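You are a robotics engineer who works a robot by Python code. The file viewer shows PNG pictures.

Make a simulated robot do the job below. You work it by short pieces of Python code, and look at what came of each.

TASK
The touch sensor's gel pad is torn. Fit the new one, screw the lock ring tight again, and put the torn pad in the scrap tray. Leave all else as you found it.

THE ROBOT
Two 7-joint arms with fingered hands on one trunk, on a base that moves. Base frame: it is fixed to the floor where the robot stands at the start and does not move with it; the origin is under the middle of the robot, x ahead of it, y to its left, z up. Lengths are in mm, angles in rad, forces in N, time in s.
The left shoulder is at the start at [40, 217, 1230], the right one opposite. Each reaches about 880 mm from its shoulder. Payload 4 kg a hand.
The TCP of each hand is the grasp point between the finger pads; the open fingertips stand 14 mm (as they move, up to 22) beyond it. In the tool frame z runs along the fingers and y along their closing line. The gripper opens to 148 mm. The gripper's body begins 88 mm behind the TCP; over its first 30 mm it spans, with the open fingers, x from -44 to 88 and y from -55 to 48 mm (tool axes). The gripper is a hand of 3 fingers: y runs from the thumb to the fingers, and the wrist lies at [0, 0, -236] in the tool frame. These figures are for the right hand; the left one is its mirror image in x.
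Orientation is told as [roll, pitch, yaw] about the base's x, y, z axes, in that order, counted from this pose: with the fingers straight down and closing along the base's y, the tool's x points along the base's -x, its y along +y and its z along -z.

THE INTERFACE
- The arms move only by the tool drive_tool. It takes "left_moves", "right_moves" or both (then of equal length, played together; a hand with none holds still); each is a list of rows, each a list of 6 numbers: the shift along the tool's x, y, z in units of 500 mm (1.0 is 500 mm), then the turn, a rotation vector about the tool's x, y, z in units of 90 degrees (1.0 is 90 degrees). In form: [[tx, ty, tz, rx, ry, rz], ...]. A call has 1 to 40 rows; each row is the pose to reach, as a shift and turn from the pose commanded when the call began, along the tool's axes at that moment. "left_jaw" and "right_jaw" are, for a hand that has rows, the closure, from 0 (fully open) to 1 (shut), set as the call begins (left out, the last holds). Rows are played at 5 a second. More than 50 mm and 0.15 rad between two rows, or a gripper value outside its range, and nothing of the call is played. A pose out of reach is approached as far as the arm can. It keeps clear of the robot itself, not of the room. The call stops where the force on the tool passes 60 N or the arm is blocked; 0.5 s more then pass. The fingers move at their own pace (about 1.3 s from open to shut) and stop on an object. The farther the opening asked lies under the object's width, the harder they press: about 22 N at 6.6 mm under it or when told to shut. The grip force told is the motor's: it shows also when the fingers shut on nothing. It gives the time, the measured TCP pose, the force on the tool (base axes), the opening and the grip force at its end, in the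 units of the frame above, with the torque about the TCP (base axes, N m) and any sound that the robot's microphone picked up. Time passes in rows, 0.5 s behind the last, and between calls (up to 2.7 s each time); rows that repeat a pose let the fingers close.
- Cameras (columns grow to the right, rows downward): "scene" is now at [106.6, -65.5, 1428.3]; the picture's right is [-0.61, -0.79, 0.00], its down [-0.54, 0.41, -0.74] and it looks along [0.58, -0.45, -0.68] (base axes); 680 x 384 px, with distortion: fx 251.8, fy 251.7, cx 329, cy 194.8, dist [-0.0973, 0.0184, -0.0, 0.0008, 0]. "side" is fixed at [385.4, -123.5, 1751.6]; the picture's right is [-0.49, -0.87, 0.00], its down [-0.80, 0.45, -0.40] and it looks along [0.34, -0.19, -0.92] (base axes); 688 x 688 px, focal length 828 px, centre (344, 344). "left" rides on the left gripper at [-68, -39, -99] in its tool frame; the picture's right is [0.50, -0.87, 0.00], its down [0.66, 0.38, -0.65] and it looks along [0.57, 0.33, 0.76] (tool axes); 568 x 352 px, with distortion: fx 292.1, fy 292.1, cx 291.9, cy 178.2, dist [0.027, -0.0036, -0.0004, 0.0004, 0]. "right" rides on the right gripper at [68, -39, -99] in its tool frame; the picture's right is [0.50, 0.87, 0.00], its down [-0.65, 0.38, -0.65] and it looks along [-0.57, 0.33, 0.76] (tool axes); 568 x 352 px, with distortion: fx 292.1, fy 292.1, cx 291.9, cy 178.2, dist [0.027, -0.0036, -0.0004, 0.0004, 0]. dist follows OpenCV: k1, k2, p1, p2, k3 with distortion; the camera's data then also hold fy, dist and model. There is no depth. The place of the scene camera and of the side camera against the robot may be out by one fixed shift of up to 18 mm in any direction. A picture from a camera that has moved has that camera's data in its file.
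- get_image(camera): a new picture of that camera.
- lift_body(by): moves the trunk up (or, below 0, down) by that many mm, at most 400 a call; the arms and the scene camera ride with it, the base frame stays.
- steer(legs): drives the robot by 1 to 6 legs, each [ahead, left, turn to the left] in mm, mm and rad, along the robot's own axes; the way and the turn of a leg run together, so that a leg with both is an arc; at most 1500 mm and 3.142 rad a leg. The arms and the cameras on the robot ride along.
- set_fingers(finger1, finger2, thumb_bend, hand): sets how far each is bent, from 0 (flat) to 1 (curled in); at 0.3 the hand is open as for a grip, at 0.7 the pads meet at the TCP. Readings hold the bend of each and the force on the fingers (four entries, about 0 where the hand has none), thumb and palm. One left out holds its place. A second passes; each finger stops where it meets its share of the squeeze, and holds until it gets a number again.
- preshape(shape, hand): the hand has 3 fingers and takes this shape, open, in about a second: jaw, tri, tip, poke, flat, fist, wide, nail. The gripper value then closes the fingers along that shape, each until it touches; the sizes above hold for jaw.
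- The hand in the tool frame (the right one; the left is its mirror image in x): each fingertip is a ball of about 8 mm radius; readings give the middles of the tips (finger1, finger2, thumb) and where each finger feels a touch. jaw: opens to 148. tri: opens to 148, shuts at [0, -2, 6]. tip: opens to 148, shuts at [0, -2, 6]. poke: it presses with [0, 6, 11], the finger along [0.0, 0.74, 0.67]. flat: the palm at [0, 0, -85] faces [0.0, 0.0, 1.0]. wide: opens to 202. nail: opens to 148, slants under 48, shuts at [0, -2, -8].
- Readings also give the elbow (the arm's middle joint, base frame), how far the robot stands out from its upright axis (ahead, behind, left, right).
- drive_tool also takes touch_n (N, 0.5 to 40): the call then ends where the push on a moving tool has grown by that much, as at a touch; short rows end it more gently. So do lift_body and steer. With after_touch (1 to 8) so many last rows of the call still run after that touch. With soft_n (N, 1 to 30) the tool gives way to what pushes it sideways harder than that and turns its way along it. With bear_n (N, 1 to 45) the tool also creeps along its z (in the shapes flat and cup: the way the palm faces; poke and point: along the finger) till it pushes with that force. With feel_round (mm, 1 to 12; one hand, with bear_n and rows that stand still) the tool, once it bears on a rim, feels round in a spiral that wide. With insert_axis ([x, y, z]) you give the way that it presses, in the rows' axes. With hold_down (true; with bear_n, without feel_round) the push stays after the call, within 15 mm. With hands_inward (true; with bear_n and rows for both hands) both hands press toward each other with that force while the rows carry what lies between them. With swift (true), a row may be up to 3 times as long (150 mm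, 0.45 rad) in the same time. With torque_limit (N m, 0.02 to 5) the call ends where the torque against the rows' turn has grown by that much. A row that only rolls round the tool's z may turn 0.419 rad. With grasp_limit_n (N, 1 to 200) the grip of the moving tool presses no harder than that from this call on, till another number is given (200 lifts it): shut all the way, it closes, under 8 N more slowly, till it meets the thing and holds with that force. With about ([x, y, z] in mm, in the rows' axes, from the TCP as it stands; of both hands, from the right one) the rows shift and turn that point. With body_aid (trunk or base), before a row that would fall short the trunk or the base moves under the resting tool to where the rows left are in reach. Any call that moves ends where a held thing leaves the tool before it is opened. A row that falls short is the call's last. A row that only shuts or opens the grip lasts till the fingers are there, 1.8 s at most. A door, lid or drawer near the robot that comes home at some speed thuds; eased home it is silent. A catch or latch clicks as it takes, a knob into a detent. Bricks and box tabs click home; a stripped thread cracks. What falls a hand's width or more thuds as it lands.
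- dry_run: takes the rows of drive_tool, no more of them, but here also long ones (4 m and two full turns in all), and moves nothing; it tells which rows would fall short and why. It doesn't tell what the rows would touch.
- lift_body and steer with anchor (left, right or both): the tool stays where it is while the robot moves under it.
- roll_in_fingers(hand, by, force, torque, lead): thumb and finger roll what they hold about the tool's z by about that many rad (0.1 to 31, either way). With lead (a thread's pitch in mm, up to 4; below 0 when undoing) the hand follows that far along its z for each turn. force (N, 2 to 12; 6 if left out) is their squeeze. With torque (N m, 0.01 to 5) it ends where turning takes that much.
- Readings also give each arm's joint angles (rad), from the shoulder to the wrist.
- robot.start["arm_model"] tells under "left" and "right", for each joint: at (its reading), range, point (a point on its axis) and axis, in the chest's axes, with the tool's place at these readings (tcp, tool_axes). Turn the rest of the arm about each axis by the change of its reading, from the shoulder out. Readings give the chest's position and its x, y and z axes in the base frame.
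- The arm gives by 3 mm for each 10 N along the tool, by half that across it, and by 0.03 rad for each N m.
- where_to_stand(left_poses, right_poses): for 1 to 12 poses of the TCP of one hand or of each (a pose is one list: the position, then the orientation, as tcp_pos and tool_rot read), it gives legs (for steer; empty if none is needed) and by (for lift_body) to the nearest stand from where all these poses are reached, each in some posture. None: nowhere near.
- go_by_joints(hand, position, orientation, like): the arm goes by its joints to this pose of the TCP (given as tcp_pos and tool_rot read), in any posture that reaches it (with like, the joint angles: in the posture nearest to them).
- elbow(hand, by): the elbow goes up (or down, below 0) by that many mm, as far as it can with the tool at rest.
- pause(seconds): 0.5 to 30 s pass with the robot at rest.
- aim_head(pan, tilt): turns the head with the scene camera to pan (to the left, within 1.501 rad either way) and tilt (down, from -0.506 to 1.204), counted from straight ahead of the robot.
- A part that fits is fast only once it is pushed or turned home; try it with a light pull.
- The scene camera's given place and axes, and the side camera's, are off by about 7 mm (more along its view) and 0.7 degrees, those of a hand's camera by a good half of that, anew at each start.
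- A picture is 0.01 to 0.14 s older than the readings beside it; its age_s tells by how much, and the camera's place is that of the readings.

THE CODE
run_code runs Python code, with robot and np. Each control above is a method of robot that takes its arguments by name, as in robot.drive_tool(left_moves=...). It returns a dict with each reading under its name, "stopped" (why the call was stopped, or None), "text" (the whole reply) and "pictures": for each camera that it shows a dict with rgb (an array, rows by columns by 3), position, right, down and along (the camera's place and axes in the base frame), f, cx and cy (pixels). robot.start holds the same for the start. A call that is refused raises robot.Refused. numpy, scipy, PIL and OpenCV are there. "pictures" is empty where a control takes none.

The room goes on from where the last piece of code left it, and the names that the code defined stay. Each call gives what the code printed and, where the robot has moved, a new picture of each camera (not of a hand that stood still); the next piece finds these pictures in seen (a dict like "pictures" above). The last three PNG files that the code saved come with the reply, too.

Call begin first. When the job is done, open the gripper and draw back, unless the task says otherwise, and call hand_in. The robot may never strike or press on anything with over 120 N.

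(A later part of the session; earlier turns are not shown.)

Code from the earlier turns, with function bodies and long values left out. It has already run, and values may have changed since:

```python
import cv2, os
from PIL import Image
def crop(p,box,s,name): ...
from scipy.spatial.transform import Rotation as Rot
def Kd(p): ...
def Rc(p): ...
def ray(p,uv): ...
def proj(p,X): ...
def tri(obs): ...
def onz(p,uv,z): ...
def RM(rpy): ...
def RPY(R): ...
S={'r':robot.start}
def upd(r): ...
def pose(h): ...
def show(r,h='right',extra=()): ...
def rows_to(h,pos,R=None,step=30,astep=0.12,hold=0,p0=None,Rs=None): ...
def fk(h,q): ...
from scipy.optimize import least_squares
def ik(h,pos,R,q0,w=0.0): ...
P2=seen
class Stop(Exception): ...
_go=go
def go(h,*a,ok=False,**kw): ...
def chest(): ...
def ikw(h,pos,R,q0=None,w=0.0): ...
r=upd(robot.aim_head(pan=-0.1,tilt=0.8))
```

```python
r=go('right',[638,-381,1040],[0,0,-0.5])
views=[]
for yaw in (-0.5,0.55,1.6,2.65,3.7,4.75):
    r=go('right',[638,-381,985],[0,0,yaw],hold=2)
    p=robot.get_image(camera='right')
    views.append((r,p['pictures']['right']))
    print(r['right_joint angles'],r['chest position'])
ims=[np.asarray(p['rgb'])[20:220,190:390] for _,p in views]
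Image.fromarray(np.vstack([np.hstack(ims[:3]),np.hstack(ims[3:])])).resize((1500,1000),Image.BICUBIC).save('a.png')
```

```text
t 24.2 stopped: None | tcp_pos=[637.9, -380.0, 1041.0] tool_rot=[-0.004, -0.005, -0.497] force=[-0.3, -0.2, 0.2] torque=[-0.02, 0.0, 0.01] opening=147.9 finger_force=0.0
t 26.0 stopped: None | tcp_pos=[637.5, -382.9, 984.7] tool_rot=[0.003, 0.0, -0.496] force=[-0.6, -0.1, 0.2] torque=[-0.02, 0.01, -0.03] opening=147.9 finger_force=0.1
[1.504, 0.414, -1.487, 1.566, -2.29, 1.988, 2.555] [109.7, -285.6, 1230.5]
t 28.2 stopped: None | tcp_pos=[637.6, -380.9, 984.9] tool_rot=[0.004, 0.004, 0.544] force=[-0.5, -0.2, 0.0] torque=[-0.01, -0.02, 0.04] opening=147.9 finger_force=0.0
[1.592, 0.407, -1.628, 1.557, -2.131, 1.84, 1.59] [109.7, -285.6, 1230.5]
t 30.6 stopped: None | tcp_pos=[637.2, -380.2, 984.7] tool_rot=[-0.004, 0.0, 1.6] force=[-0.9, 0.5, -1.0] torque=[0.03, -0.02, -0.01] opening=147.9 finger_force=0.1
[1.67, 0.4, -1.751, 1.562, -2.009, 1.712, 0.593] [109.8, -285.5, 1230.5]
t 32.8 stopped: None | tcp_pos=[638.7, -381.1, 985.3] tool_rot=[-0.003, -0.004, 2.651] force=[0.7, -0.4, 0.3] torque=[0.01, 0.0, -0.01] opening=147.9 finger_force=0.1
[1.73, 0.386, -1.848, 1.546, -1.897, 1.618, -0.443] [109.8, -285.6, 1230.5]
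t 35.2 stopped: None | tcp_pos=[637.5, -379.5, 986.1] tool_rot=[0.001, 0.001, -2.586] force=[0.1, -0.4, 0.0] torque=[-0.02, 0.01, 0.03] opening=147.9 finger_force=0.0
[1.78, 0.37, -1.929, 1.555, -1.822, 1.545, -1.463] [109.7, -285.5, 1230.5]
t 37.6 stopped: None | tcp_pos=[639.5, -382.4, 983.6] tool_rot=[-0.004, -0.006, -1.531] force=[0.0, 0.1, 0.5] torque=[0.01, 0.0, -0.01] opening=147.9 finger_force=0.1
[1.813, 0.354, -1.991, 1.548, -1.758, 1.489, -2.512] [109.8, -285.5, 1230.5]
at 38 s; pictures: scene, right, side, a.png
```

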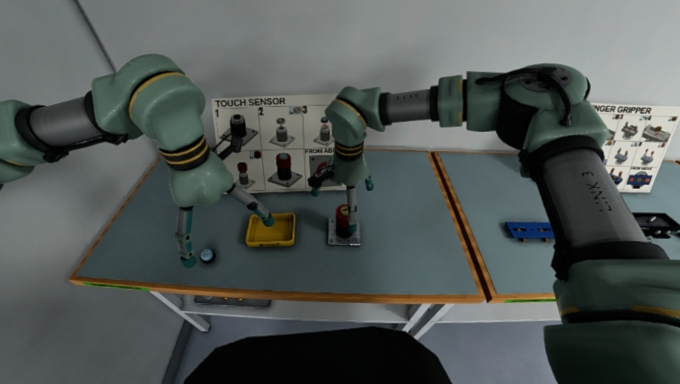

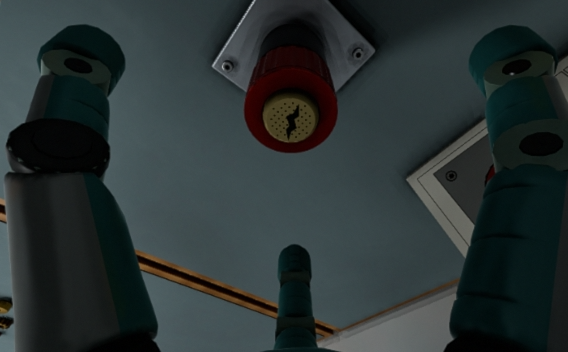

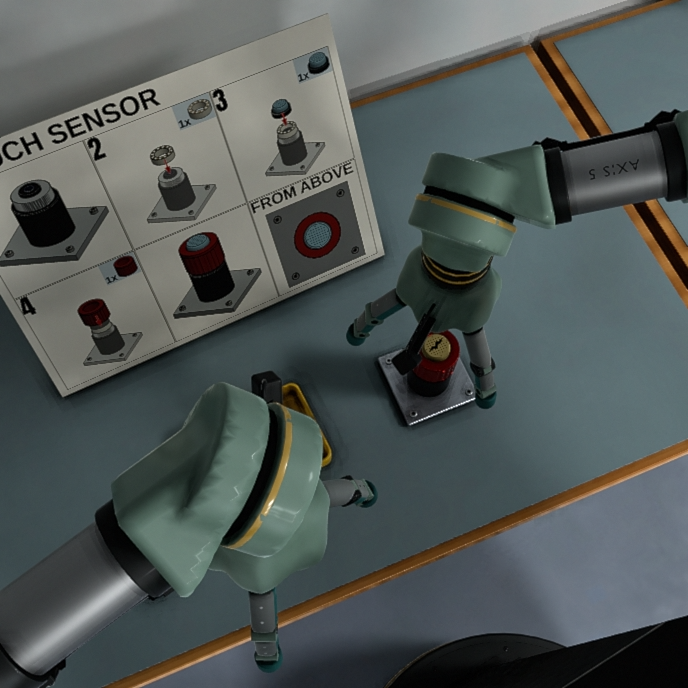

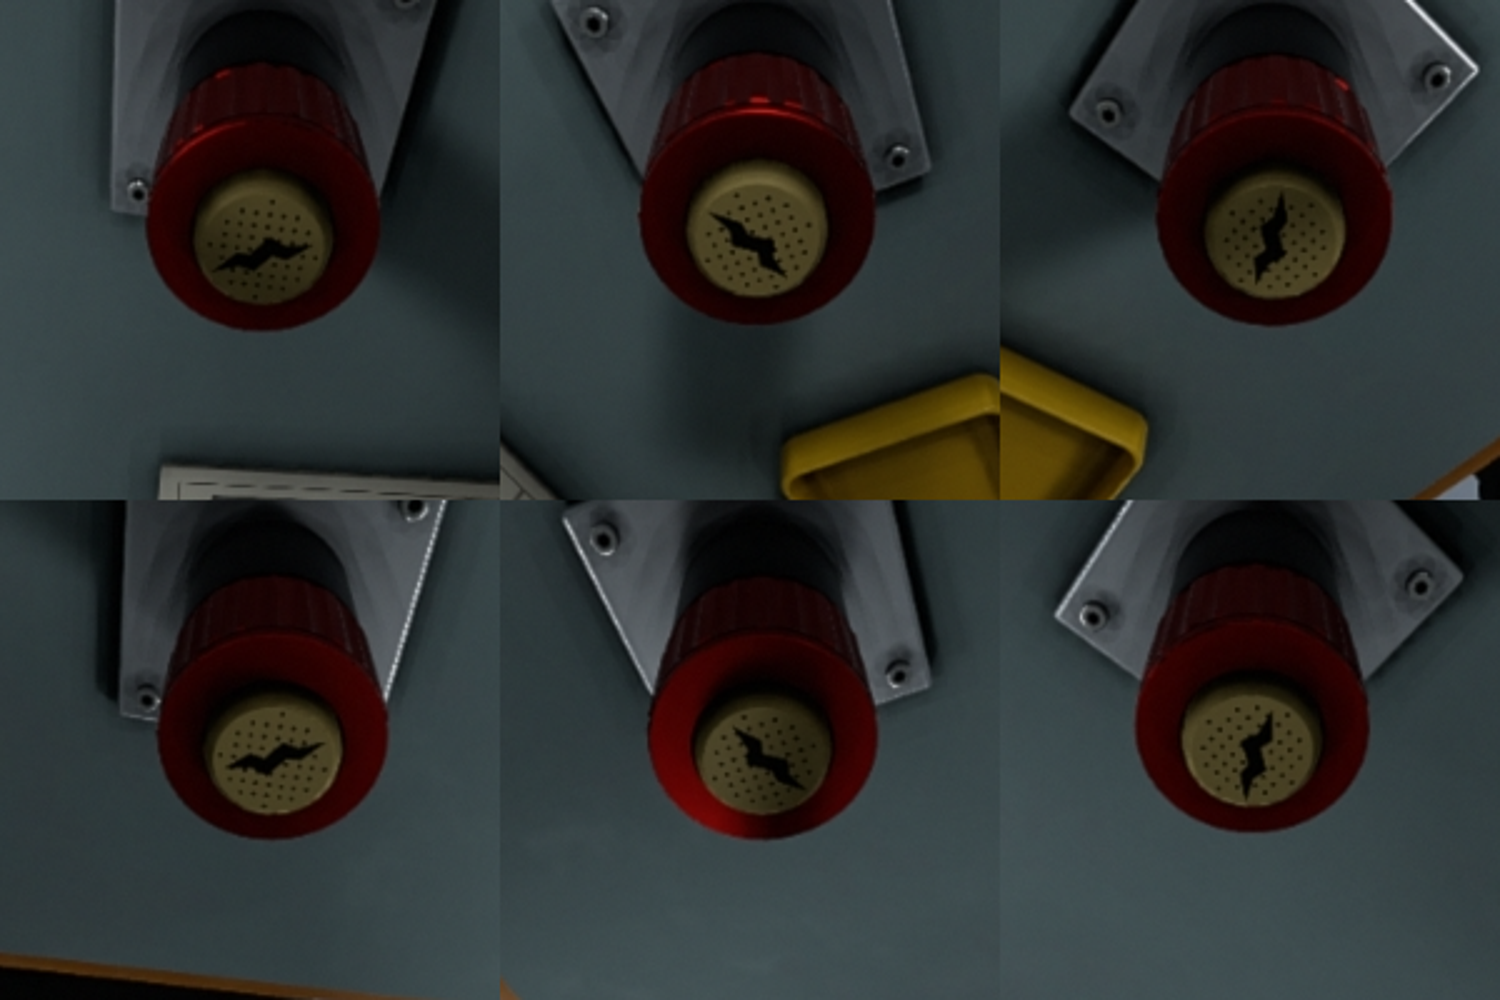

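```python
def m2uv(i,X,Y): return ((X-500*(i%3)+0.5)/2.5-0.5+190,(Y-500*(i//3)+0.5)/2.5-0.5+20)
A_=[(311,246),(787,277),(1256,286),(227,768),(734,727),(1271,710)]
B_=[(212,272),(708,212),(1283,190),(326,743),(807,791),(1246,803)]
for L in (A_,B_): print(tri([(views[i][1],m2uv(i,*L[i])) for i in range(6)]))
def redmask(p):
    a=np.asarray(p['rgb']).astype(float); return (a[...,0]-1.3*np.maximum(a[...,1],a[...,2]))>5
def outline(p,box=(200,20,400,200)):
    m=redmask(p).astype(np.uint8); mm=np.zeros_like(m); mm[box[1]:box[3],box[0]:box[2]]=m[box[1]:box[3],box[0]:box[2]]
    cs,_=cv2.findContours(mm,cv2.RETR_EXTERNAL,cv2.CHAIN_APPROX_NONE); return max(cs,key=cv2.contourArea)[:,0].astype(float)
def rays(p,uvs):
    K,d=Kd(p); n=cv2.undistortPoints(np.array(uvs,float)[:,None],K,d)[:,0]
    return np.c_[n,np.ones(len(n))]@Rc(p).T
def onzs(p,uvs,z):
    v=rays(p,uvs);o=np.array(p['position']); return o+v*((z-o[2])/v[:,2])[:,None]
def circ(xy):
    A=np.c_[2*xy,np.ones(len(xy))];s=np.linalg.lstsq(A,(xy**2).sum(1),rcond=None)[0]
    rr=np.sqrt(s[2]+s[0]**2+s[1]**2); return s[:2],rr,np.std(np.linalg.norm(xy-s[:2],axis=1))
for z in (925,928,931,934):
    res=[]
    for r_,p in views:
        c=outline(p); far=c[c[:,1]>c[:,1].max()-46]
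        cc,rr,sd=circ(onzs(p,far,z)[:,:2]); res.append(np.r_[cc,rr,sd])
    res=np.array(res);print(z,res.mean(0).round(2),res.std(0).round(2))
    if z==928: print(res.round(2))
for z in (890,893,896,899):
    res=[]
    for r_,p in views:
        c=outline(p); far=c[c[:,1]<c[:,1].min()+9]
        X=onzs(p,far,z)[:,:2]; res.append(np.linalg.norm(X-[638,-381],axis=1).mean())
    print(z,np.mean(res))
```

```text
(array([ 634.5, -373.2,  946.6]), [1.9, 1.4, 1.3, 2.6, 1.9, 2.0])
(array([ 641.6, -394.5,  946.8]), [2.2, 1.4, 1.6, 2.4, 1.5, 2.1])
925 [ 6.3607e+02 -3.8367e+02  2.7770e+01  2.2000e-01] [6.13 5.39 0.2  0.04]
928 [ 6.3610e+02 -3.8363e+02  2.7240e+01  2.2000e-01] [5.   4.29 0.2  0.04]
[[ 6.4224e+02 -3.8115e+02  2.7350e+01  2.0000e-01]
 [ 6.3801e+02 -3.7765e+02  2.7000e+01  2.0000e-01]
 [ 6.3264e+02 -3.8006e+02  2.6920e+01  2.0000e-01]
 [ 6.2788e+02 -3.8565e+02  2.7440e+01  2.2000e-01]
 [ 6.3456e+02 -3.8943e+02  2.7380e+01  3.0000e-01]
 [ 6.4126e+02 -3.8788e+02  2.7370e+01  1.9000e-01]]
931 [ 6.3612e+02 -3.8360e+02  2.6720e+01  2.1000e-01] [3.88 3.22 0.2  0.04]
934 [ 6.3615e+02 -3.8356e+02  2.6200e+01  2.1000e-01] [2.79 2.22 0.2  0.04]
890 21.905743188206575
893 22.672360703237782
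896 23.44997173778324
899 24.237615348387767
at 38 s; pictures: none, as the robot has not moved
```

```python
def snap(h):
    p=robot.get_image(camera=h); return p['pictures'][h]
r=go('right',[638,-381,1020],[0,0,3.2],hold=2)
views.append((r,snap('right')))
for pos,rpy in [([600,-400,1050],[0,0,1.6]),([640,-440,1000],[0,0,1.0]),([590,-430,980],[0.0,0,0.0]),([590,-420,980],[0.25,-0.35,0.0]),([600,-430,1010],[-0.1,0.25,-0.3]),([630,-400,1040],[0,0,0])]:
    r=go('right',pos,rpy,hold=2)
    views.append((r,snap('right')))
ims=[np.asarray(p['rgb']) for _,p in views[6:]]
Image.fromarray(np.vstack([np.hstack(ims[:3]),np.hstack(ims[3:6]),np.hstack([ims[6]]*3)])).save('a.png')
```

```text
t 40.8 stopped: None | tcp_pos=[638.7, -381.1, 1020.6] tool_rot=[-0.007, 0.0, -3.086] force=[-0.3, -0.5, 0.2] torque=[-0.02, 0.02, -0.02] opening=147.9 finger_force=0.1
t 44.4 stopped: None | tcp_pos=[598.0, -399.5, 1049.2] tool_rot=[-0.001, 0.003, 1.6] force=[1.0, -0.5, 0.7] torque=[-0.01, 0.03, 0.01] opening=147.9 finger_force=0.0
t 46.1 stopped: None | tcp_pos=[640.5, -441.0, 1001.6] tool_rot=[0.004, -0.003, 1.001] force=[0.9, 0.0, -0.8] torque=[-0.01, -0.02, 0.01] opening=147.9 finger_force=0.0
t 48.4 stopped: None | tcp_pos=[590.3, -430.7, 977.6] tool_rot=[-0.007, -0.003, -0.003] force=[0.0, 0.1, -0.9] torque=[-0.01, 0.02, 0.0] opening=147.9 finger_force=0.0
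t 49.7 stopped: None | tcp_pos=[589.4, -419.0, 981.2] tool_rot=[0.255, -0.349, -0.001] force=[0.3, -0.1, -0.1] torque=[-0.01, 0.0, 0.01] opening=147.9 finger_force=0.1
t 51.6 stopped: None | tcp_pos=[599.8, -428.3, 1011.2] tool_rot=[-0.106, 0.249, -0.301] force=[0.1, 0.5, 0.1] torque=[-0.01, 0.03, -0.01] opening=147.9 finger_force=0.1
t 52.9 stopped: None | tcp_pos=[628.7, -401.4, 1039.9] tool_rot=[-0.002, -0.002, 0.006] force=[0.4, -0.6, 0.8] torque=[-0.03, 0.01, -0.03] opening=147.9 finger_force=0.1
at 53 s; pictures: scene, right, side, a.png
```

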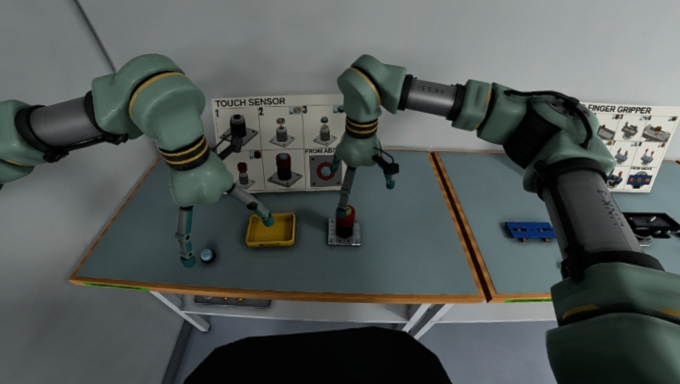

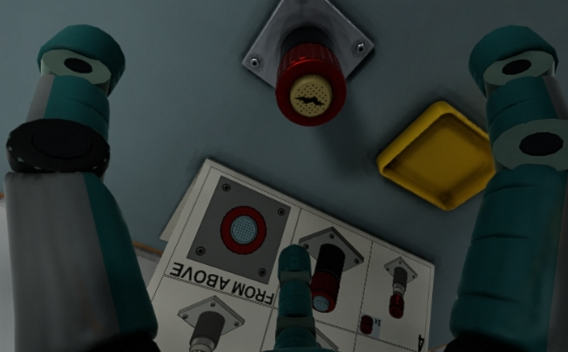

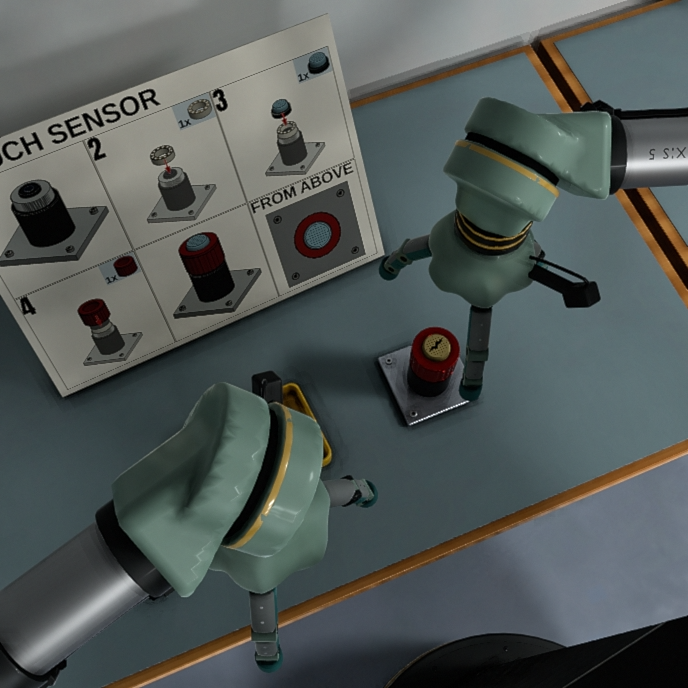

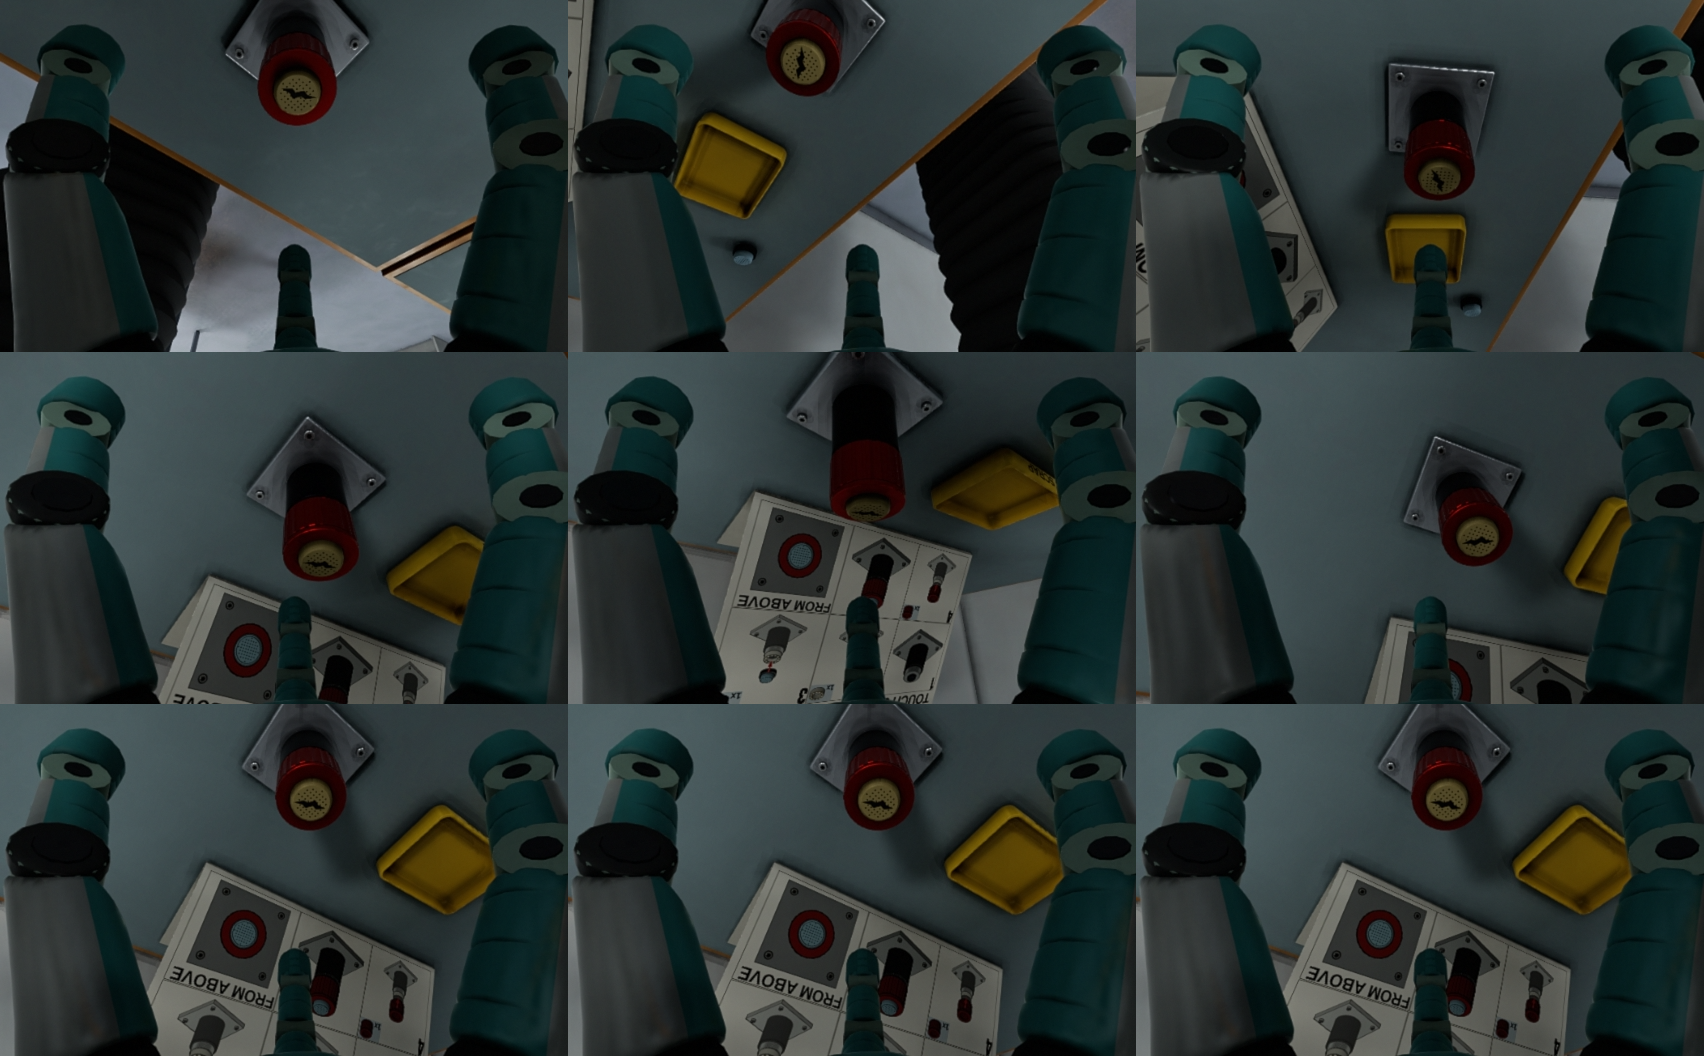

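```python
scr={6:[(237,54),(354,44)],7:[(194,32),(303,23)],8:[(264,77),(345,82),(263,145)],9:[(308,82),(260,141),(373,129)],10:[(233,64),(358,54)],11:[(306,96),(374,124),(280,165)],12:[(254,62),(360,46)]}
for i,L in {0:[(138,190)],1:[(595,22),(898,158)],2:[(1108,112),(1436,76)],3:[(147,698),(415,507)],4:[(603,538),(897,674)],5:[(1093,617),(1420,585)]}.items():
    scr[i]=[m2uv(i,*x) for x in L]
def refine_dark(p,uv,w=2):
    g=cv2.GaussianBlur(np.asarray(p['rgb']).astype(np.float32).mean(2),(0,0),0.7)
    g8=cv2.resize(g,None,fx=8,fy=8,interpolation=cv2.INTER_CUBIC)
    u,v=int(uv[0]*8+3.5),int(uv[1]*8+3.5);W=int(w*8)
    sub=g8[v-W:v+W+1,u-W:u+W+1];j,i=np.unravel_index(sub.argmin(),sub.shape)
    return ((u-W+i-3.5)/8,(v-W+j-3.5)/8)
obs=[]
for i,L in scr.items():
    p=views[i][1]
    for uv in L:
        uv2=refine_dark(p,uv,1.6);X=onz(p,uv2,862)
        k=int(X[0]>636)*2+int(X[1]>-383); obs.append((i,k,uv2))
def crack(p):
    c=outline(p,(150,0,420,260)); a=np.asarray(p['rgb']).astype(float)
    hull=np.zeros(a.shape[:2],np.uint8);cv2.fillConvexPoly(hull,cv2.convexHull(c.astype(np.int32)),1)
    hull=cv2.dilate(hull,np.ones((7,7)))
    y=((a[...,1]>1.25*a[...,2])&(a[...,1]>25)&(a[...,0]<1.5*a[...,1])&(hull>0)).astype(np.uint8)
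    cs,_=cv2.findContours(y,cv2.RETR_EXTERNAL,cv2.CHAIN_APPROX_NONE);cc=max(cs,key=cv2.contourArea)
    m=np.zeros_like(y);cv2.fillConvexPoly(m,cv2.convexHull(cc),1);m=cv2.erode(m,np.ones((5,5)))
    g=a[...,1];med=np.median(g[m>0]);d=((g<0.45*med)&(m>0)).astype(np.uint8)
    n,lab,st,ce=cv2.connectedComponentsWithStats(d);k=1+st[1:,4].argmax()
    return tuple(ce[k])
for i,(r_,p) in enumerate(views):
    if i!=10: obs.append((i,4,crack(p)))
for i in range(6): obs+= [(i,5,m2uv(i,*A_[i])),(i,6,m2uv(i,*B_[i]))]
def corr(p,x):
    q=dict(p);R=Rc(p);R2=R@Rot.from_rotvec(x[3:6]).as_matrix()
    q['position']=np.array(p['position'])+R@x[:3];q['right'],q['down'],q['along']=R2.T;return q
def nudge(p,r_,h,e):
    q=dict(p);t=np.array(r_[h+'_tcp_pos']);Rr=Rot.from_rotvec(e[3:]).as_matrix()
    q['position']=t+e[:3]+Rr@(np.array(p['position'])-t);q['right'],q['down'],q['along']=(Rr@Rc(p)).T;return q
X0=np.array([[600,-418,860],[600,-346,860],[672,-418,860],[672,-346,860],[638,-383,944],[634,-373,944],[641,-394,944.]])
nv=len(views)
def f(x):
    X=x[6:27].reshape(7,3);E=x[27:].reshape(nv,6)
    ps=[nudge(corr(p,x[:6]),r_,'right',E[i]) for i,(r_,p) in enumerate(views)]
    res=[(proj(ps[i],X[k])[0]-uv)/0.5 for i,k,uv in obs]
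    return np.r_[np.ravel(res),x[:3]/3,x[3:6]/0.006,(E[:,:3]/0.5).ravel(),(E[:,3:]/0.003).ravel()]
s=least_squares(f,np.r_[np.zeros(6),X0.ravel(),np.zeros(6*nv)],loss='soft_l1')
x=s.x;cov=np.linalg.inv(s.jac.T@s.jac);sd=np.sqrt(np.diag(cov))
print('cam',x[:6].round(4),sd[:6].round(4));print(x[6:27].reshape(7,3).round(1),sd[6:27].round(1))
print('rms px',np.sqrt(np.mean(s.fun[:2*len(obs)]**2))*0.5);print(x[27:].reshape(nv,6).round(4))
CAL={'right':x[:6].copy()}
E=x[27:].reshape(nv,6)
VC=[nudge(corr(p,x[:6]),r_,'right',E[i]) for i,(r_,p) in enumerate(views)]
print('plate centre',x[6:18].reshape(4,3).mean(0))
```

```text
cam [-2.1955e+00  1.7300e+00 -1.9978e+00 -1.0000e-03  3.0000e-03 -1.3000e-03] [0.5532 1.511  1.7039 0.0035 0.0035 0.004 ]
[[ 596.7 -414.1  859. ]
 [ 605.6 -344.   859.3]
 [ 666.7 -423.   858.8]
 [ 675.9 -353.1  859.2]
 [ 637.3 -383.8  948.2]
 [ 634.5 -373.2  948.7]
 [ 641.6 -394.6  948.8]] [0.4 0.4 2.3 0.4 0.5 2.2 0.5 0.4 2.3 0.6 0.6 2.4 0.3 0.2 2.  0.3 0.3 2.
 0.3 0.3 2. ]
rms px 0.40252232680308464
[[-3.6590e-01 -1.8430e-01 -1.6430e-01  7.0000e-04  8.0000e-04  2.0000e-04]
 [-4.6390e-01  8.4300e-02  1.9920e-01 -1.2000e-03  1.9000e-03 -9.0000e-04]
 [-8.1570e-01  9.9600e-02  2.1390e-01 -2.2000e-03  9.0000e-04 -7.0000e-04]
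 [ 2.0968e+00 -4.1600e-02 -6.9830e-01 -2.0000e-04  4.0000e-04 -5.0000e-04]
 [ 7.1600e-02 -1.8220e-01 -7.6000e-02  2.0000e-04 -6.0000e-04  9.0000e-04]
 [-3.2650e-01 -9.4000e-03 -2.3550e-01  1.0000e-04  2.0000e-04 -3.0000e-04]
 [-1.2600e-02 -1.4780e-01  8.1600e-02  5.0000e-04  3.0000e-04  7.0000e-04]
 [ 3.6700e-02  3.3100e-01  1.5830e-01  2.4000e-03 -2.0000e-04  2.2000e-03]
 [ 6.3730e-01  1.4400e-02  9.9800e-02 -1.0000e-04 -1.7000e-03 -1.8000e-03]
 [-9.9000e-03  2.9000e-03 -7.9700e-02  8.0000e-04 -5.0000e-04 -1.0000e-04]
 [ 1.4720e-01 -5.2650e-01  1.3740e-01 -5.3000e-03 -2.2000e-03  6.0000e-04]
 [ 8.1300e-02  1.1213e+00  5.3900e-02  2.6000e-03 -5.0000e-04  9.0000e-04]
 [ 1.5600e-01 -3.1600e-02  3.2500e-02  1.2000e-03 -2.0000e-04 -2.0000e-03]]
plate centre [ 636.21243154 -383.57440385  859.07039897]
at 53 s; pictures: none, as the robot has not moved
```

```python
AX=np.array([636.2,-383.6])
def circle3(c,rad,z,n=120):
    t=np.linspace(0,2*np.pi,n); return np.c_[c[0]+rad*np.cos(t),c[1]+rad*np.sin(t),np.full(n,z)]
def overlay(p,box,s,circs,gain=1.8,pts=()):
    im=np.clip(np.asarray(p['rgb']).astype(float)*gain,0,255).astype(np.uint8)[box[1]:box[3],box[0]:box[2]]
    im=cv2.resize(im,None,fx=s,fy=s,interpolation=cv2.INTER_CUBIC)
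    for c,rad,z,col in circs:
        uv=(proj(p,circle3(c,rad,z))-box[:2]+0.5)*s-0.5
        for u in uv[::2]: cv2.circle(im,tuple(int(round(a)) for a in u),1,col,-1)
    for X,col in pts:
        u=(proj(p,X)[0]-box[:2]+0.5)*s-0.5; cv2.drawMarker(im,tuple(int(round(a)) for a in u),col,cv2.MARKER_CROSS,12,1)
    return im
for z in (938,940,942,944):
    res=[]
    for p in VC[:6]:
        c=outline(p); far=c[c[:,1]>c[:,1].max()-46]
        cc,rr,sd=circ(onzs(p,far,z)[:,:2]); res.append(np.r_[cc,rr,sd])
    res=np.array(res);print(z,res.mean(0).round(2),res.std(0).round(2))
circs=[(AX,25,942,(0,255,0)),(AX,25,908,(255,255,0)),(AX,23,856,(0,255,255))]
Image.fromarray(np.hstack([overlay(VC[10],(210,0,390,190),5,circs),overlay(VC[9],(230,60,410,250),5,circs)])).save('a.png')
```

```text
938 [ 6.3620e+02 -3.8356e+02  2.5960e+01  2.1000e-01] [1.44 1.43 0.16 0.04]
940 [ 6.3622e+02 -3.8353e+02  2.5610e+01  2.0000e-01] [0.67 0.68 0.15 0.04]
942 [ 6.3624e+02 -3.8351e+02  2.5260e+01  2.0000e-01] [0.23 0.2  0.15 0.03]
944 [ 6.3625e+02 -3.8348e+02  2.4910e+01  2.0000e-01] [0.93 0.89 0.15 0.03]
at 53 s; pictures: a.png
```

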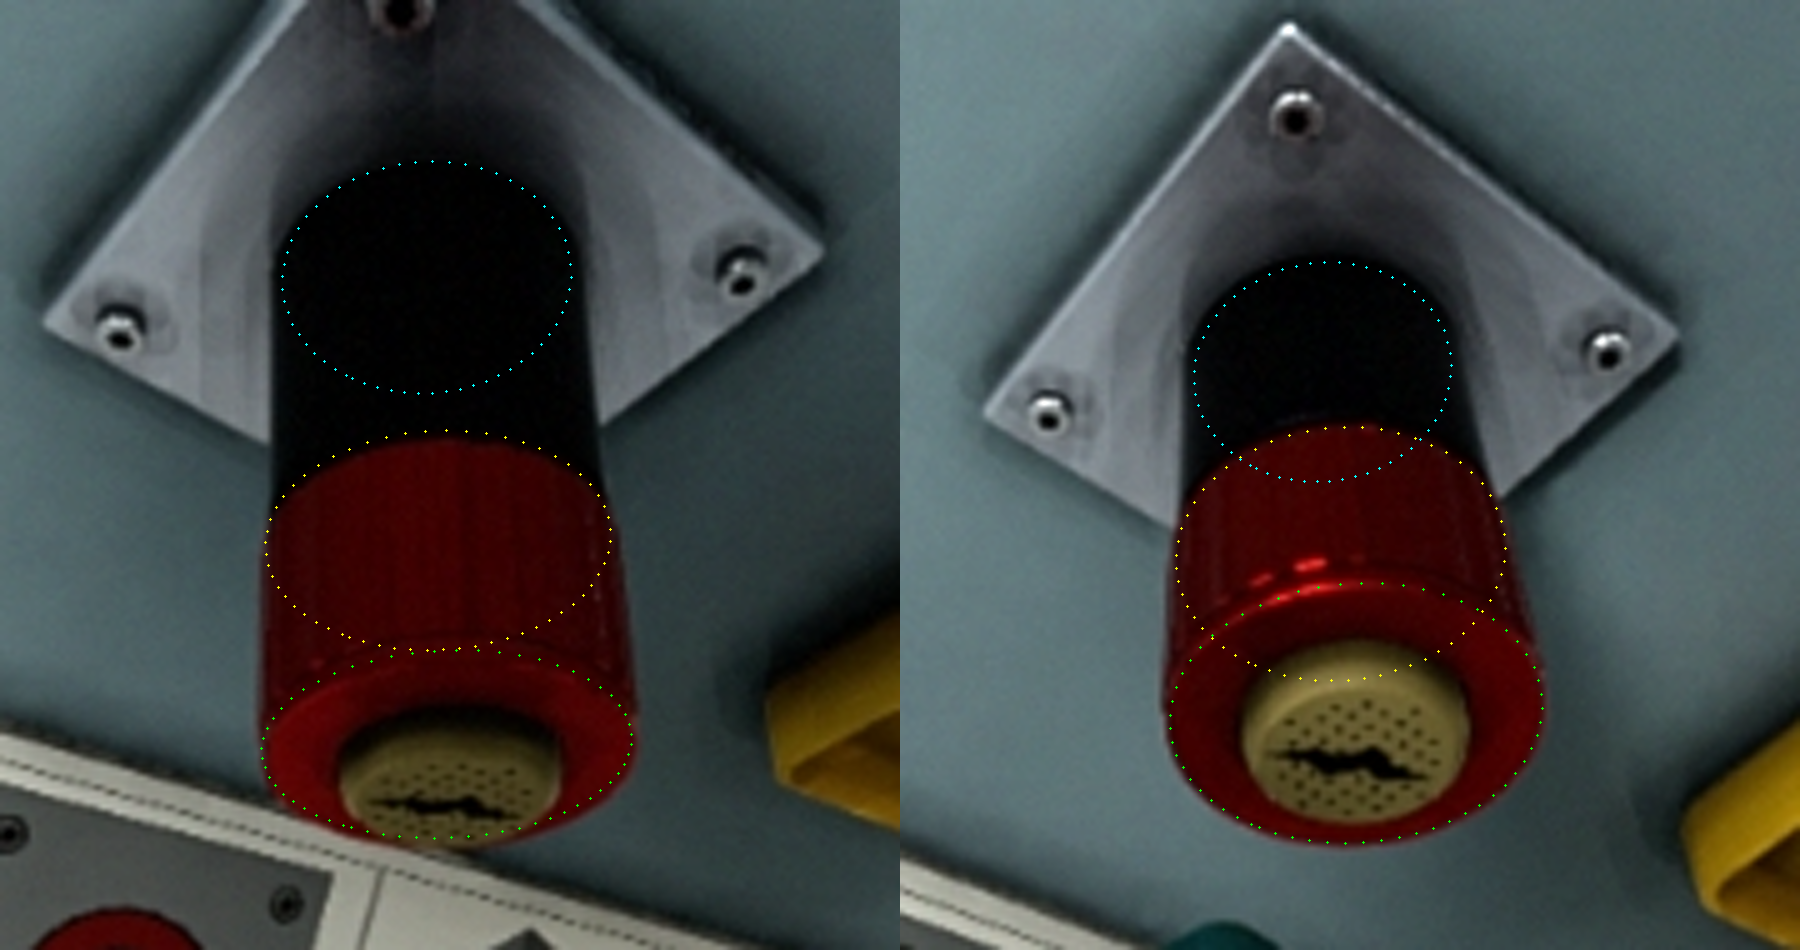

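```python
CMD={}
def sync(h): CMD[h]=pose(h)
def mv(h,pos=None,rpy=None,step=30,astep=0.12,hold=1,jaw=None,ok=False,quiet=False,extra=(),**kw):
    """move from my own record of the commanded pose"""
    a,Ra=CMD[h]
    pos=a if pos is None else np.array(pos,float)
    R=Ra if rpy is None else (RM(rpy) if np.ndim(rpy)==1 else rpy)
    rows=rows_to(h,pos,R,step,astep,hold,p0=a,Rs=Ra); assert len(rows)<=40,len(rows)
    args={h+'_moves':[[float(x) for x in r] for r in rows]}
    if jaw is not None: args[h+'_jaw']=float(jaw)
    r=upd(robot.drive_tool(**args,**kw))
    bad=r.get('stopped') or 'out of reach' in r['text'] or 'leant' in r['text']
    if bad or 'bear_n' in kw or 'soft_n' in kw: sync(h)
    else: CMD[h]=(pos,R)
    if not quiet: show(r,h,extra)
    if bad and not ok: print(r['text']); raise Stop(r.get('stopped'))
    return r
sync('right');sync('left')
errs=[]
for z,yaw,jaw in ((1010,-0.2,0.2),(995,-0.4,0.35),(985,-0.55,0.5),(980,-0.55,0.65),(985,-0.55,0.8),(980,-0.55,0.45)):
    r=mv('right',[*AX,z],[0,0,yaw],hold=3,jaw=jaw,extra=('fingertips','bend'))
    p,R=pose('right');errs.append(np.r_[p-CMD['right'][0],Rot.from_matrix(R@CMD['right'][1].T).as_rotvec()])
errs=np.array(errs);print(errs.round(4),errs.mean(0).round(4))
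```

```text
t 54.4 stopped: None | tcp_pos=[638.0, -382.8, 1009.4] tool_rot=[0.003, 0.001, -0.205] force=[0.1, 0.3, 0.2] torque=[0.01, -0.02, 0.01] opening=115.2 finger_force=0.0 fingertips=[[55.0, 32.5, 6.6], [-54.9, 32.2, 7.1], [0.7, -66.3, 5.7]] bend=[0.4, 0.4, 0.39]
t 55.8 stopped: None | tcp_pos=[639.4, -382.4, 994.6] tool_rot=[0.0, 0.001, -0.405] force=[0.2, 0.3, 0.7] torque=[-0.02, -0.01, 0.03] opening=94.7 finger_force=0.1 fingertips=[[48.1, 28.2, 5.8], [-48.7, 28.2, 6.3], [-0.1, -56.4, 5.8]] bend=[0.44, 0.44, 0.45]
t 57.0 stopped: None | tcp_pos=[637.8, -383.9, 985.8] tool_rot=[0.0, 0.004, -0.548] force=[0.4, -0.3, 0.3] torque=[0.0, -0.02, -0.01] opening=73.1 finger_force=0.1 fingertips=[[37.6, 22.2, 6.0], [-39.6, 22.3, 6.2], [-0.2, -45.4, 5.9]] bend=[0.5, 0.5, 0.5]
t 58.4 stopped: None | tcp_pos=[636.6, -382.7, 979.4] tool_rot=[0.0, 0.004, -0.548] force=[0.2, 0.6, 0.3] torque=[0.02, 0.02, 0.0] opening=52.5 finger_force=0.1 fingertips=[[27.7, 17.1, 4.9], [-29.0, 17.9, 4.6], [0.3, -34.4, 5.9]] bend=[0.57, 0.56, 0.56]
t 59.8 stopped: None | tcp_pos=[637.7, -383.6, 983.5] tool_rot=[0.0, 0.004, -0.548] force=[0.2, -0.5, 0.5] torque=[-0.01, -0.02, 0.0] opening=28.9 finger_force=0.1 fingertips=[[18.0, 10.1, 5.7], [-18.0, 9.8, 5.0], [0.1, -22.1, 5.0]] bend=[0.63, 0.63, 0.62]
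t 60.6 stopped: None | tcp_pos=[636.6, -382.4, 978.9] tool_rot=[0.0, 0.004, -0.548] force=[-0.5, 0.5, -0.1] torque=[0.04, -0.03, 0.01] opening=80.0 finger_force=0.1 fingertips=[[42.5, 23.9, 6.3], [-41.8, 24.3, 5.8], [0.3, -48.0, 5.7]] bend=[0.48, 0.48, 0.48]
[[ 1.8e+00  8.0e-01 -6.0e-01  3.1e-03  4.0e-04 -5.0e-03]
 [ 3.2e+00  1.2e+00 -4.0e-01  4.0e-04  9.0e-04 -5.0e-03]
 [ 1.6e+00 -3.0e-01  8.0e-01  2.1e-03  3.4e-03  2.0e-03]
 [ 4.0e-01  9.0e-01 -6.0e-01  2.1e-03  3.4e-03  2.0e-03]
 [ 1.5e+00  0.0e+00 -1.5e+00  2.1e-03  3.4e-03  2.0e-03]
 [ 4.0e-01  1.2e+00 -1.1e+00  2.1e-03  3.4e-03  2.0e-03]] [ 1.4833e+00  6.3330e-01 -5.6670e-01  2.0000e-03  2.5000e-03 -3.0000e-04]
at 61 s; pictures: scene, right, side
```

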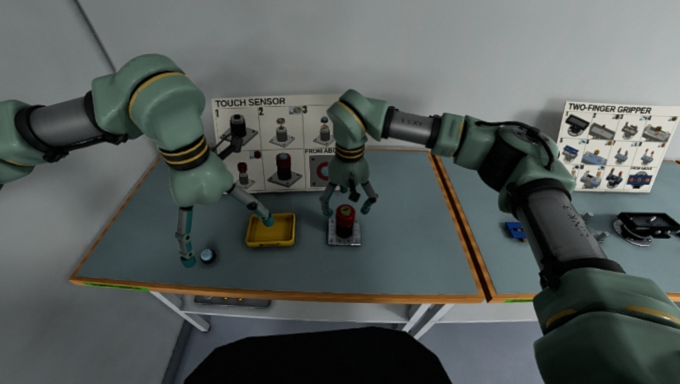

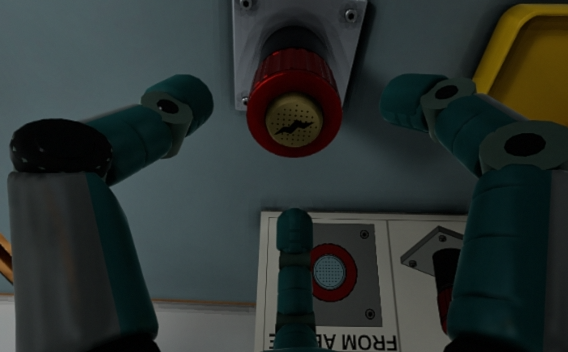

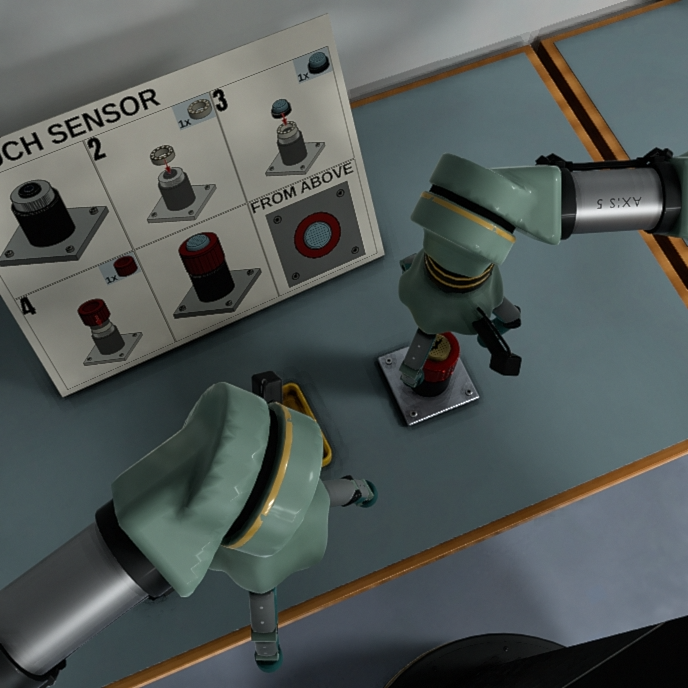

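```python
def fixcmd(h,dp,dr=(0,0,0)):
    p,R=CMD[h];CMD[h]=(p+np.array(dp),Rot.from_rotvec(dr).as_matrix()@R)
fixcmd('right',[1.4,0.6,-0.6],[0.002,0.002,0])
r=mv('right',[*AX,931],[0,0,-0.55],step=10,hold=3,touch_n=4)
r=mv('right',hold=10,jaw=1,grasp_limit_n=6,extra=('fingertips','finger forces'))
print(r['text'])
```

```text
t 63.4 stopped: None | tcp_pos=[636.1, -381.1, 932.0] tool_rot=[0.003, -0.004, -0.557] force=[-0.2, 0.2, 0.4] torque=[0.0, 0.02, -0.01] opening=80.3 finger_force=0.0
t 67.0 stopped: None | tcp_pos=[636.2, -381.2, 931.9] tool_rot=[0.003, -0.004, -0.557] force=[-0.3, 0.4, 0.2] torque=[0.03, 0.02, -0.02] opening=47.6 finger_force=5.9 fingertips=[[27.4, 15.0, 6.0], [-26.6, 15.8, 6.1], [-0.5, -31.7, 6.5]] finger forces=[4.7, 5.1, 0.0, 0.0, 4.6, 0.1]
time: 67.0
left_tcp_pos: [510.5, -133.6, 1090.3]
left_tool_rot: [-0.002, 0.001, -0.005]
left_force: [-0.2, -0.9, 0.7]
left_mean force: [-0.12, -0.04, 0.02]
left_torque: [0.01, 0.01, 0.0]
left_opening: 147.8
left_finger_force: 0.0
left_shape: jaw
left_bend: [0.3, 0.3, 0.3]
left_finger forces: [0.0, 0.0, 0.0, 0.1, 0.0, 0.0]
left_fingertips: [[-71.4, 40.7, 5.6], [71.0, 41.3, 6.4], [0.1, -81.6, 5.8]]
left_joint angles: [1.759, 0.681, -1.473, 2.107, -2.037, 2.066, -0.824]
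left_elbow: [443.6, 135.4, 1289.7]
right_tcp_pos: [636.2, -381.2, 931.9]
right_tool_rot: [0.003, -0.004, -0.557]
right_force: [-0.3, 0.4, 0.2]
right_mean force: [-0.22, 0.03, 0.18]
right_torque: [0.03, 0.02, -0.02]
right_opening: 47.6
right_finger_force: 5.9
right_shape: jaw
right_bend: [0.58, 0.57, 0.57]
right_finger forces: [4.7, 5.1, 0.0, 0.0, 4.6, 0.1]
right_fingertips: [[27.4, 15.0, 6.0], [-26.6, 15.8, 6.1], [-0.5, -31.7, 6.5]]
right_touch: [[22.2, 11.7, 6.2], [-22.7, 11.8, 6.1], [-1.8, -25.6, 6.1]]
right_joint angles: [1.428, 0.41, -1.536, 1.552, -2.306, 1.869, 2.67]
right_elbow: [485.6, -624.4, 1180.8]
right joints allow a turn about the tool's z of: [0.698, -5.76]
trunk travel left (down, up): [-401.0, 105.0]
robot x, y, heading: [105.4, -285.8, -0.004]
stands out: [603.0, 276.0, 489.0, 399.0]
chest position: [111.0, -285.8, 1229.7]
chest axes: [[1.0, -0.0038, -0.0049], [0.0038, 1.0, -0.0004], [0.0049, 0.0004, 1.0]]
head pan, tilt: [-0.099, 0.799]
stops so far: 1
at 67 s; pictures: scene, right, side
```

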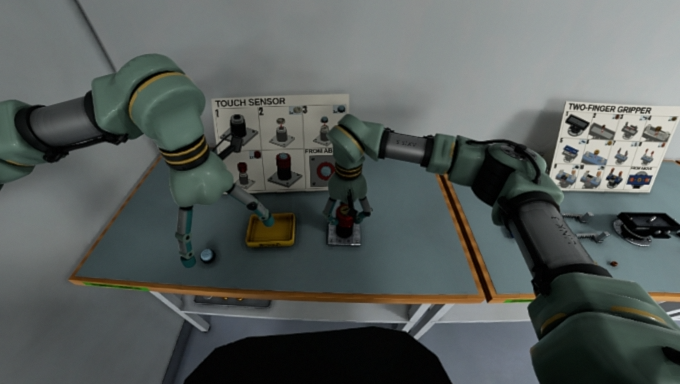

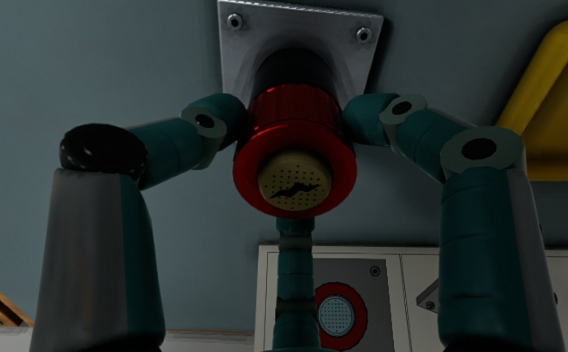

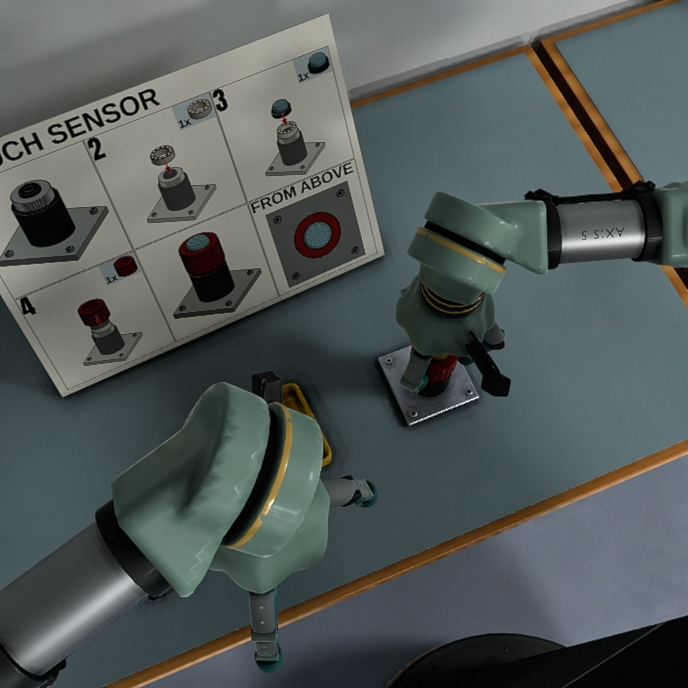

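```python
r=mv('right',hold=5,jaw=1,grasp_limit_n=200,extra=('fingertips','finger forces','mean force'))
yaw=-0.55; pics=[snap('right')]
for k in range(8):
    yaw+=0.05
    r=mv('right',rpy=[0,0,yaw],hold=1,extra=('fingertips',))
    if abs(r['right_torque'][2])>1.2: break
pics.append(snap('right'))
def side_by_side(ps,box,s,name='a.png',gain=1.8):
    Image.fromarray(np.hstack([overlay(p,box,s,[],gain) for p in ps])).save(name)
side_by_side(pics,(200,30,390,250),4)
```

```text
t 68.2 stopped: None | tcp_pos=[637.0, -383.2, 931.1] tool_rot=[0.003, -0.004, -0.557] force=[-0.9, 0.3, -0.4] torque=[-0.01, 0.0, -0.05] opening=47.7 finger_force=22.3 fingertips=[[25.8, 15.3, 4.8], [-25.9, 15.1, 5.9], [-0.7, -31.4, 4.8]] finger forces=[18.0, 19.0, 0.0, 0.1, 18.9, 0.0] mean force=[-0.4, 0.12, 0.15]
t 68.8 stopped: None | tcp_pos=[636.6, -383.1, 931.0] tool_rot=[0.004, -0.005, -0.509] force=[-2.2, 0.6, -0.3] torque=[0.01, 0.0, -0.2] opening=47.7 finger_force=22.5 fingertips=[[24.6, 17.0, 5.1], [-27.4, 14.1, 5.9], [-0.7, -31.4, 4.8]]
t 69.3 stopped: None | tcp_pos=[636.7, -383.2, 930.9] tool_rot=[0.0, -0.003, -0.464] force=[0.0, 1.8, 0.0] torque=[-0.02, 0.01, -0.2] opening=47.7 finger_force=22.0 fingertips=[[23.1, 17.5, 4.8], [-27.1, 13.9, 6.6], [-0.7, -31.4, 4.8]]
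t 70.3 stopped: None | tcp_pos=[637.0, -383.4, 930.9] tool_rot=[0.003, -0.002, -0.414] force=[-0.2, 1.9, 0.4] torque=[0.01, -0.02, -0.35] opening=47.7 finger_force=22.1 fingertips=[[23.1, 17.5, 4.8], [-26.1, 13.1, 4.8], [-0.7, -31.4, 4.8]]
t 70.9 stopped: None | tcp_pos=[636.9, -382.4, 931.5] tool_rot=[0.001, 0.0, -0.366] force=[1.4, 2.1, 0.4] torque=[0.04, 0.03, -0.3] opening=47.9 finger_force=22.2 fingertips=[[26.4, 16.3, 5.2], [-26.0, 14.3, 5.1], [-0.7, -31.4, 4.8]]
t 71.7 stopped: None | tcp_pos=[636.9, -382.5, 931.5] tool_rot=[0.002, 0.0, -0.314] force=[2.8, 1.4, 0.4] torque=[-0.01, 0.02, -0.3] opening=47.5 finger_force=22.3 fingertips=[[26.4, 16.3, 5.2], [-26.2, 14.7, 4.9], [-0.7, -31.4, 4.8]]
t 72.4 stopped: None | tcp_pos=[638.3, -383.5, 931.6] tool_rot=[0.002, 0.0, -0.259] force=[4.8, 1.8, 1.6] torque=[0.02, 0.07, -0.18] opening=47.6 finger_force=22.3 fingertips=[[28.9, 13.0, 4.4], [-22.6, 18.3, 5.3], [-0.7, -31.4, 4.8]]
t 73.1 stopped: None | tcp_pos=[638.1, -383.3, 931.6] tool_rot=[0.003, 0.003, -0.207] force=[4.4, 1.3, 1.2] torque=[0.03, 0.08, -0.12] opening=47.6 finger_force=21.9 fingertips=[[28.4, 13.3, 5.0], [-23.9, 17.4, 5.7], [-0.7, -31.4, 4.8]]
t 73.7 stopped: None | tcp_pos=[637.2, -383.5, 931.5] tool_rot=[0.002, 0.001, -0.16] force=[4.5, 0.8, 0.5] torque=[0.01, -0.02, -0.12] opening=47.7 finger_force=21.8 fingertips=[[27.5, 14.4, 5.1], [-25.3, 15.8, 4.8], [-0.7, -31.4, 4.8]]
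at 74 s; pictures: scene, right, side, a.png
```

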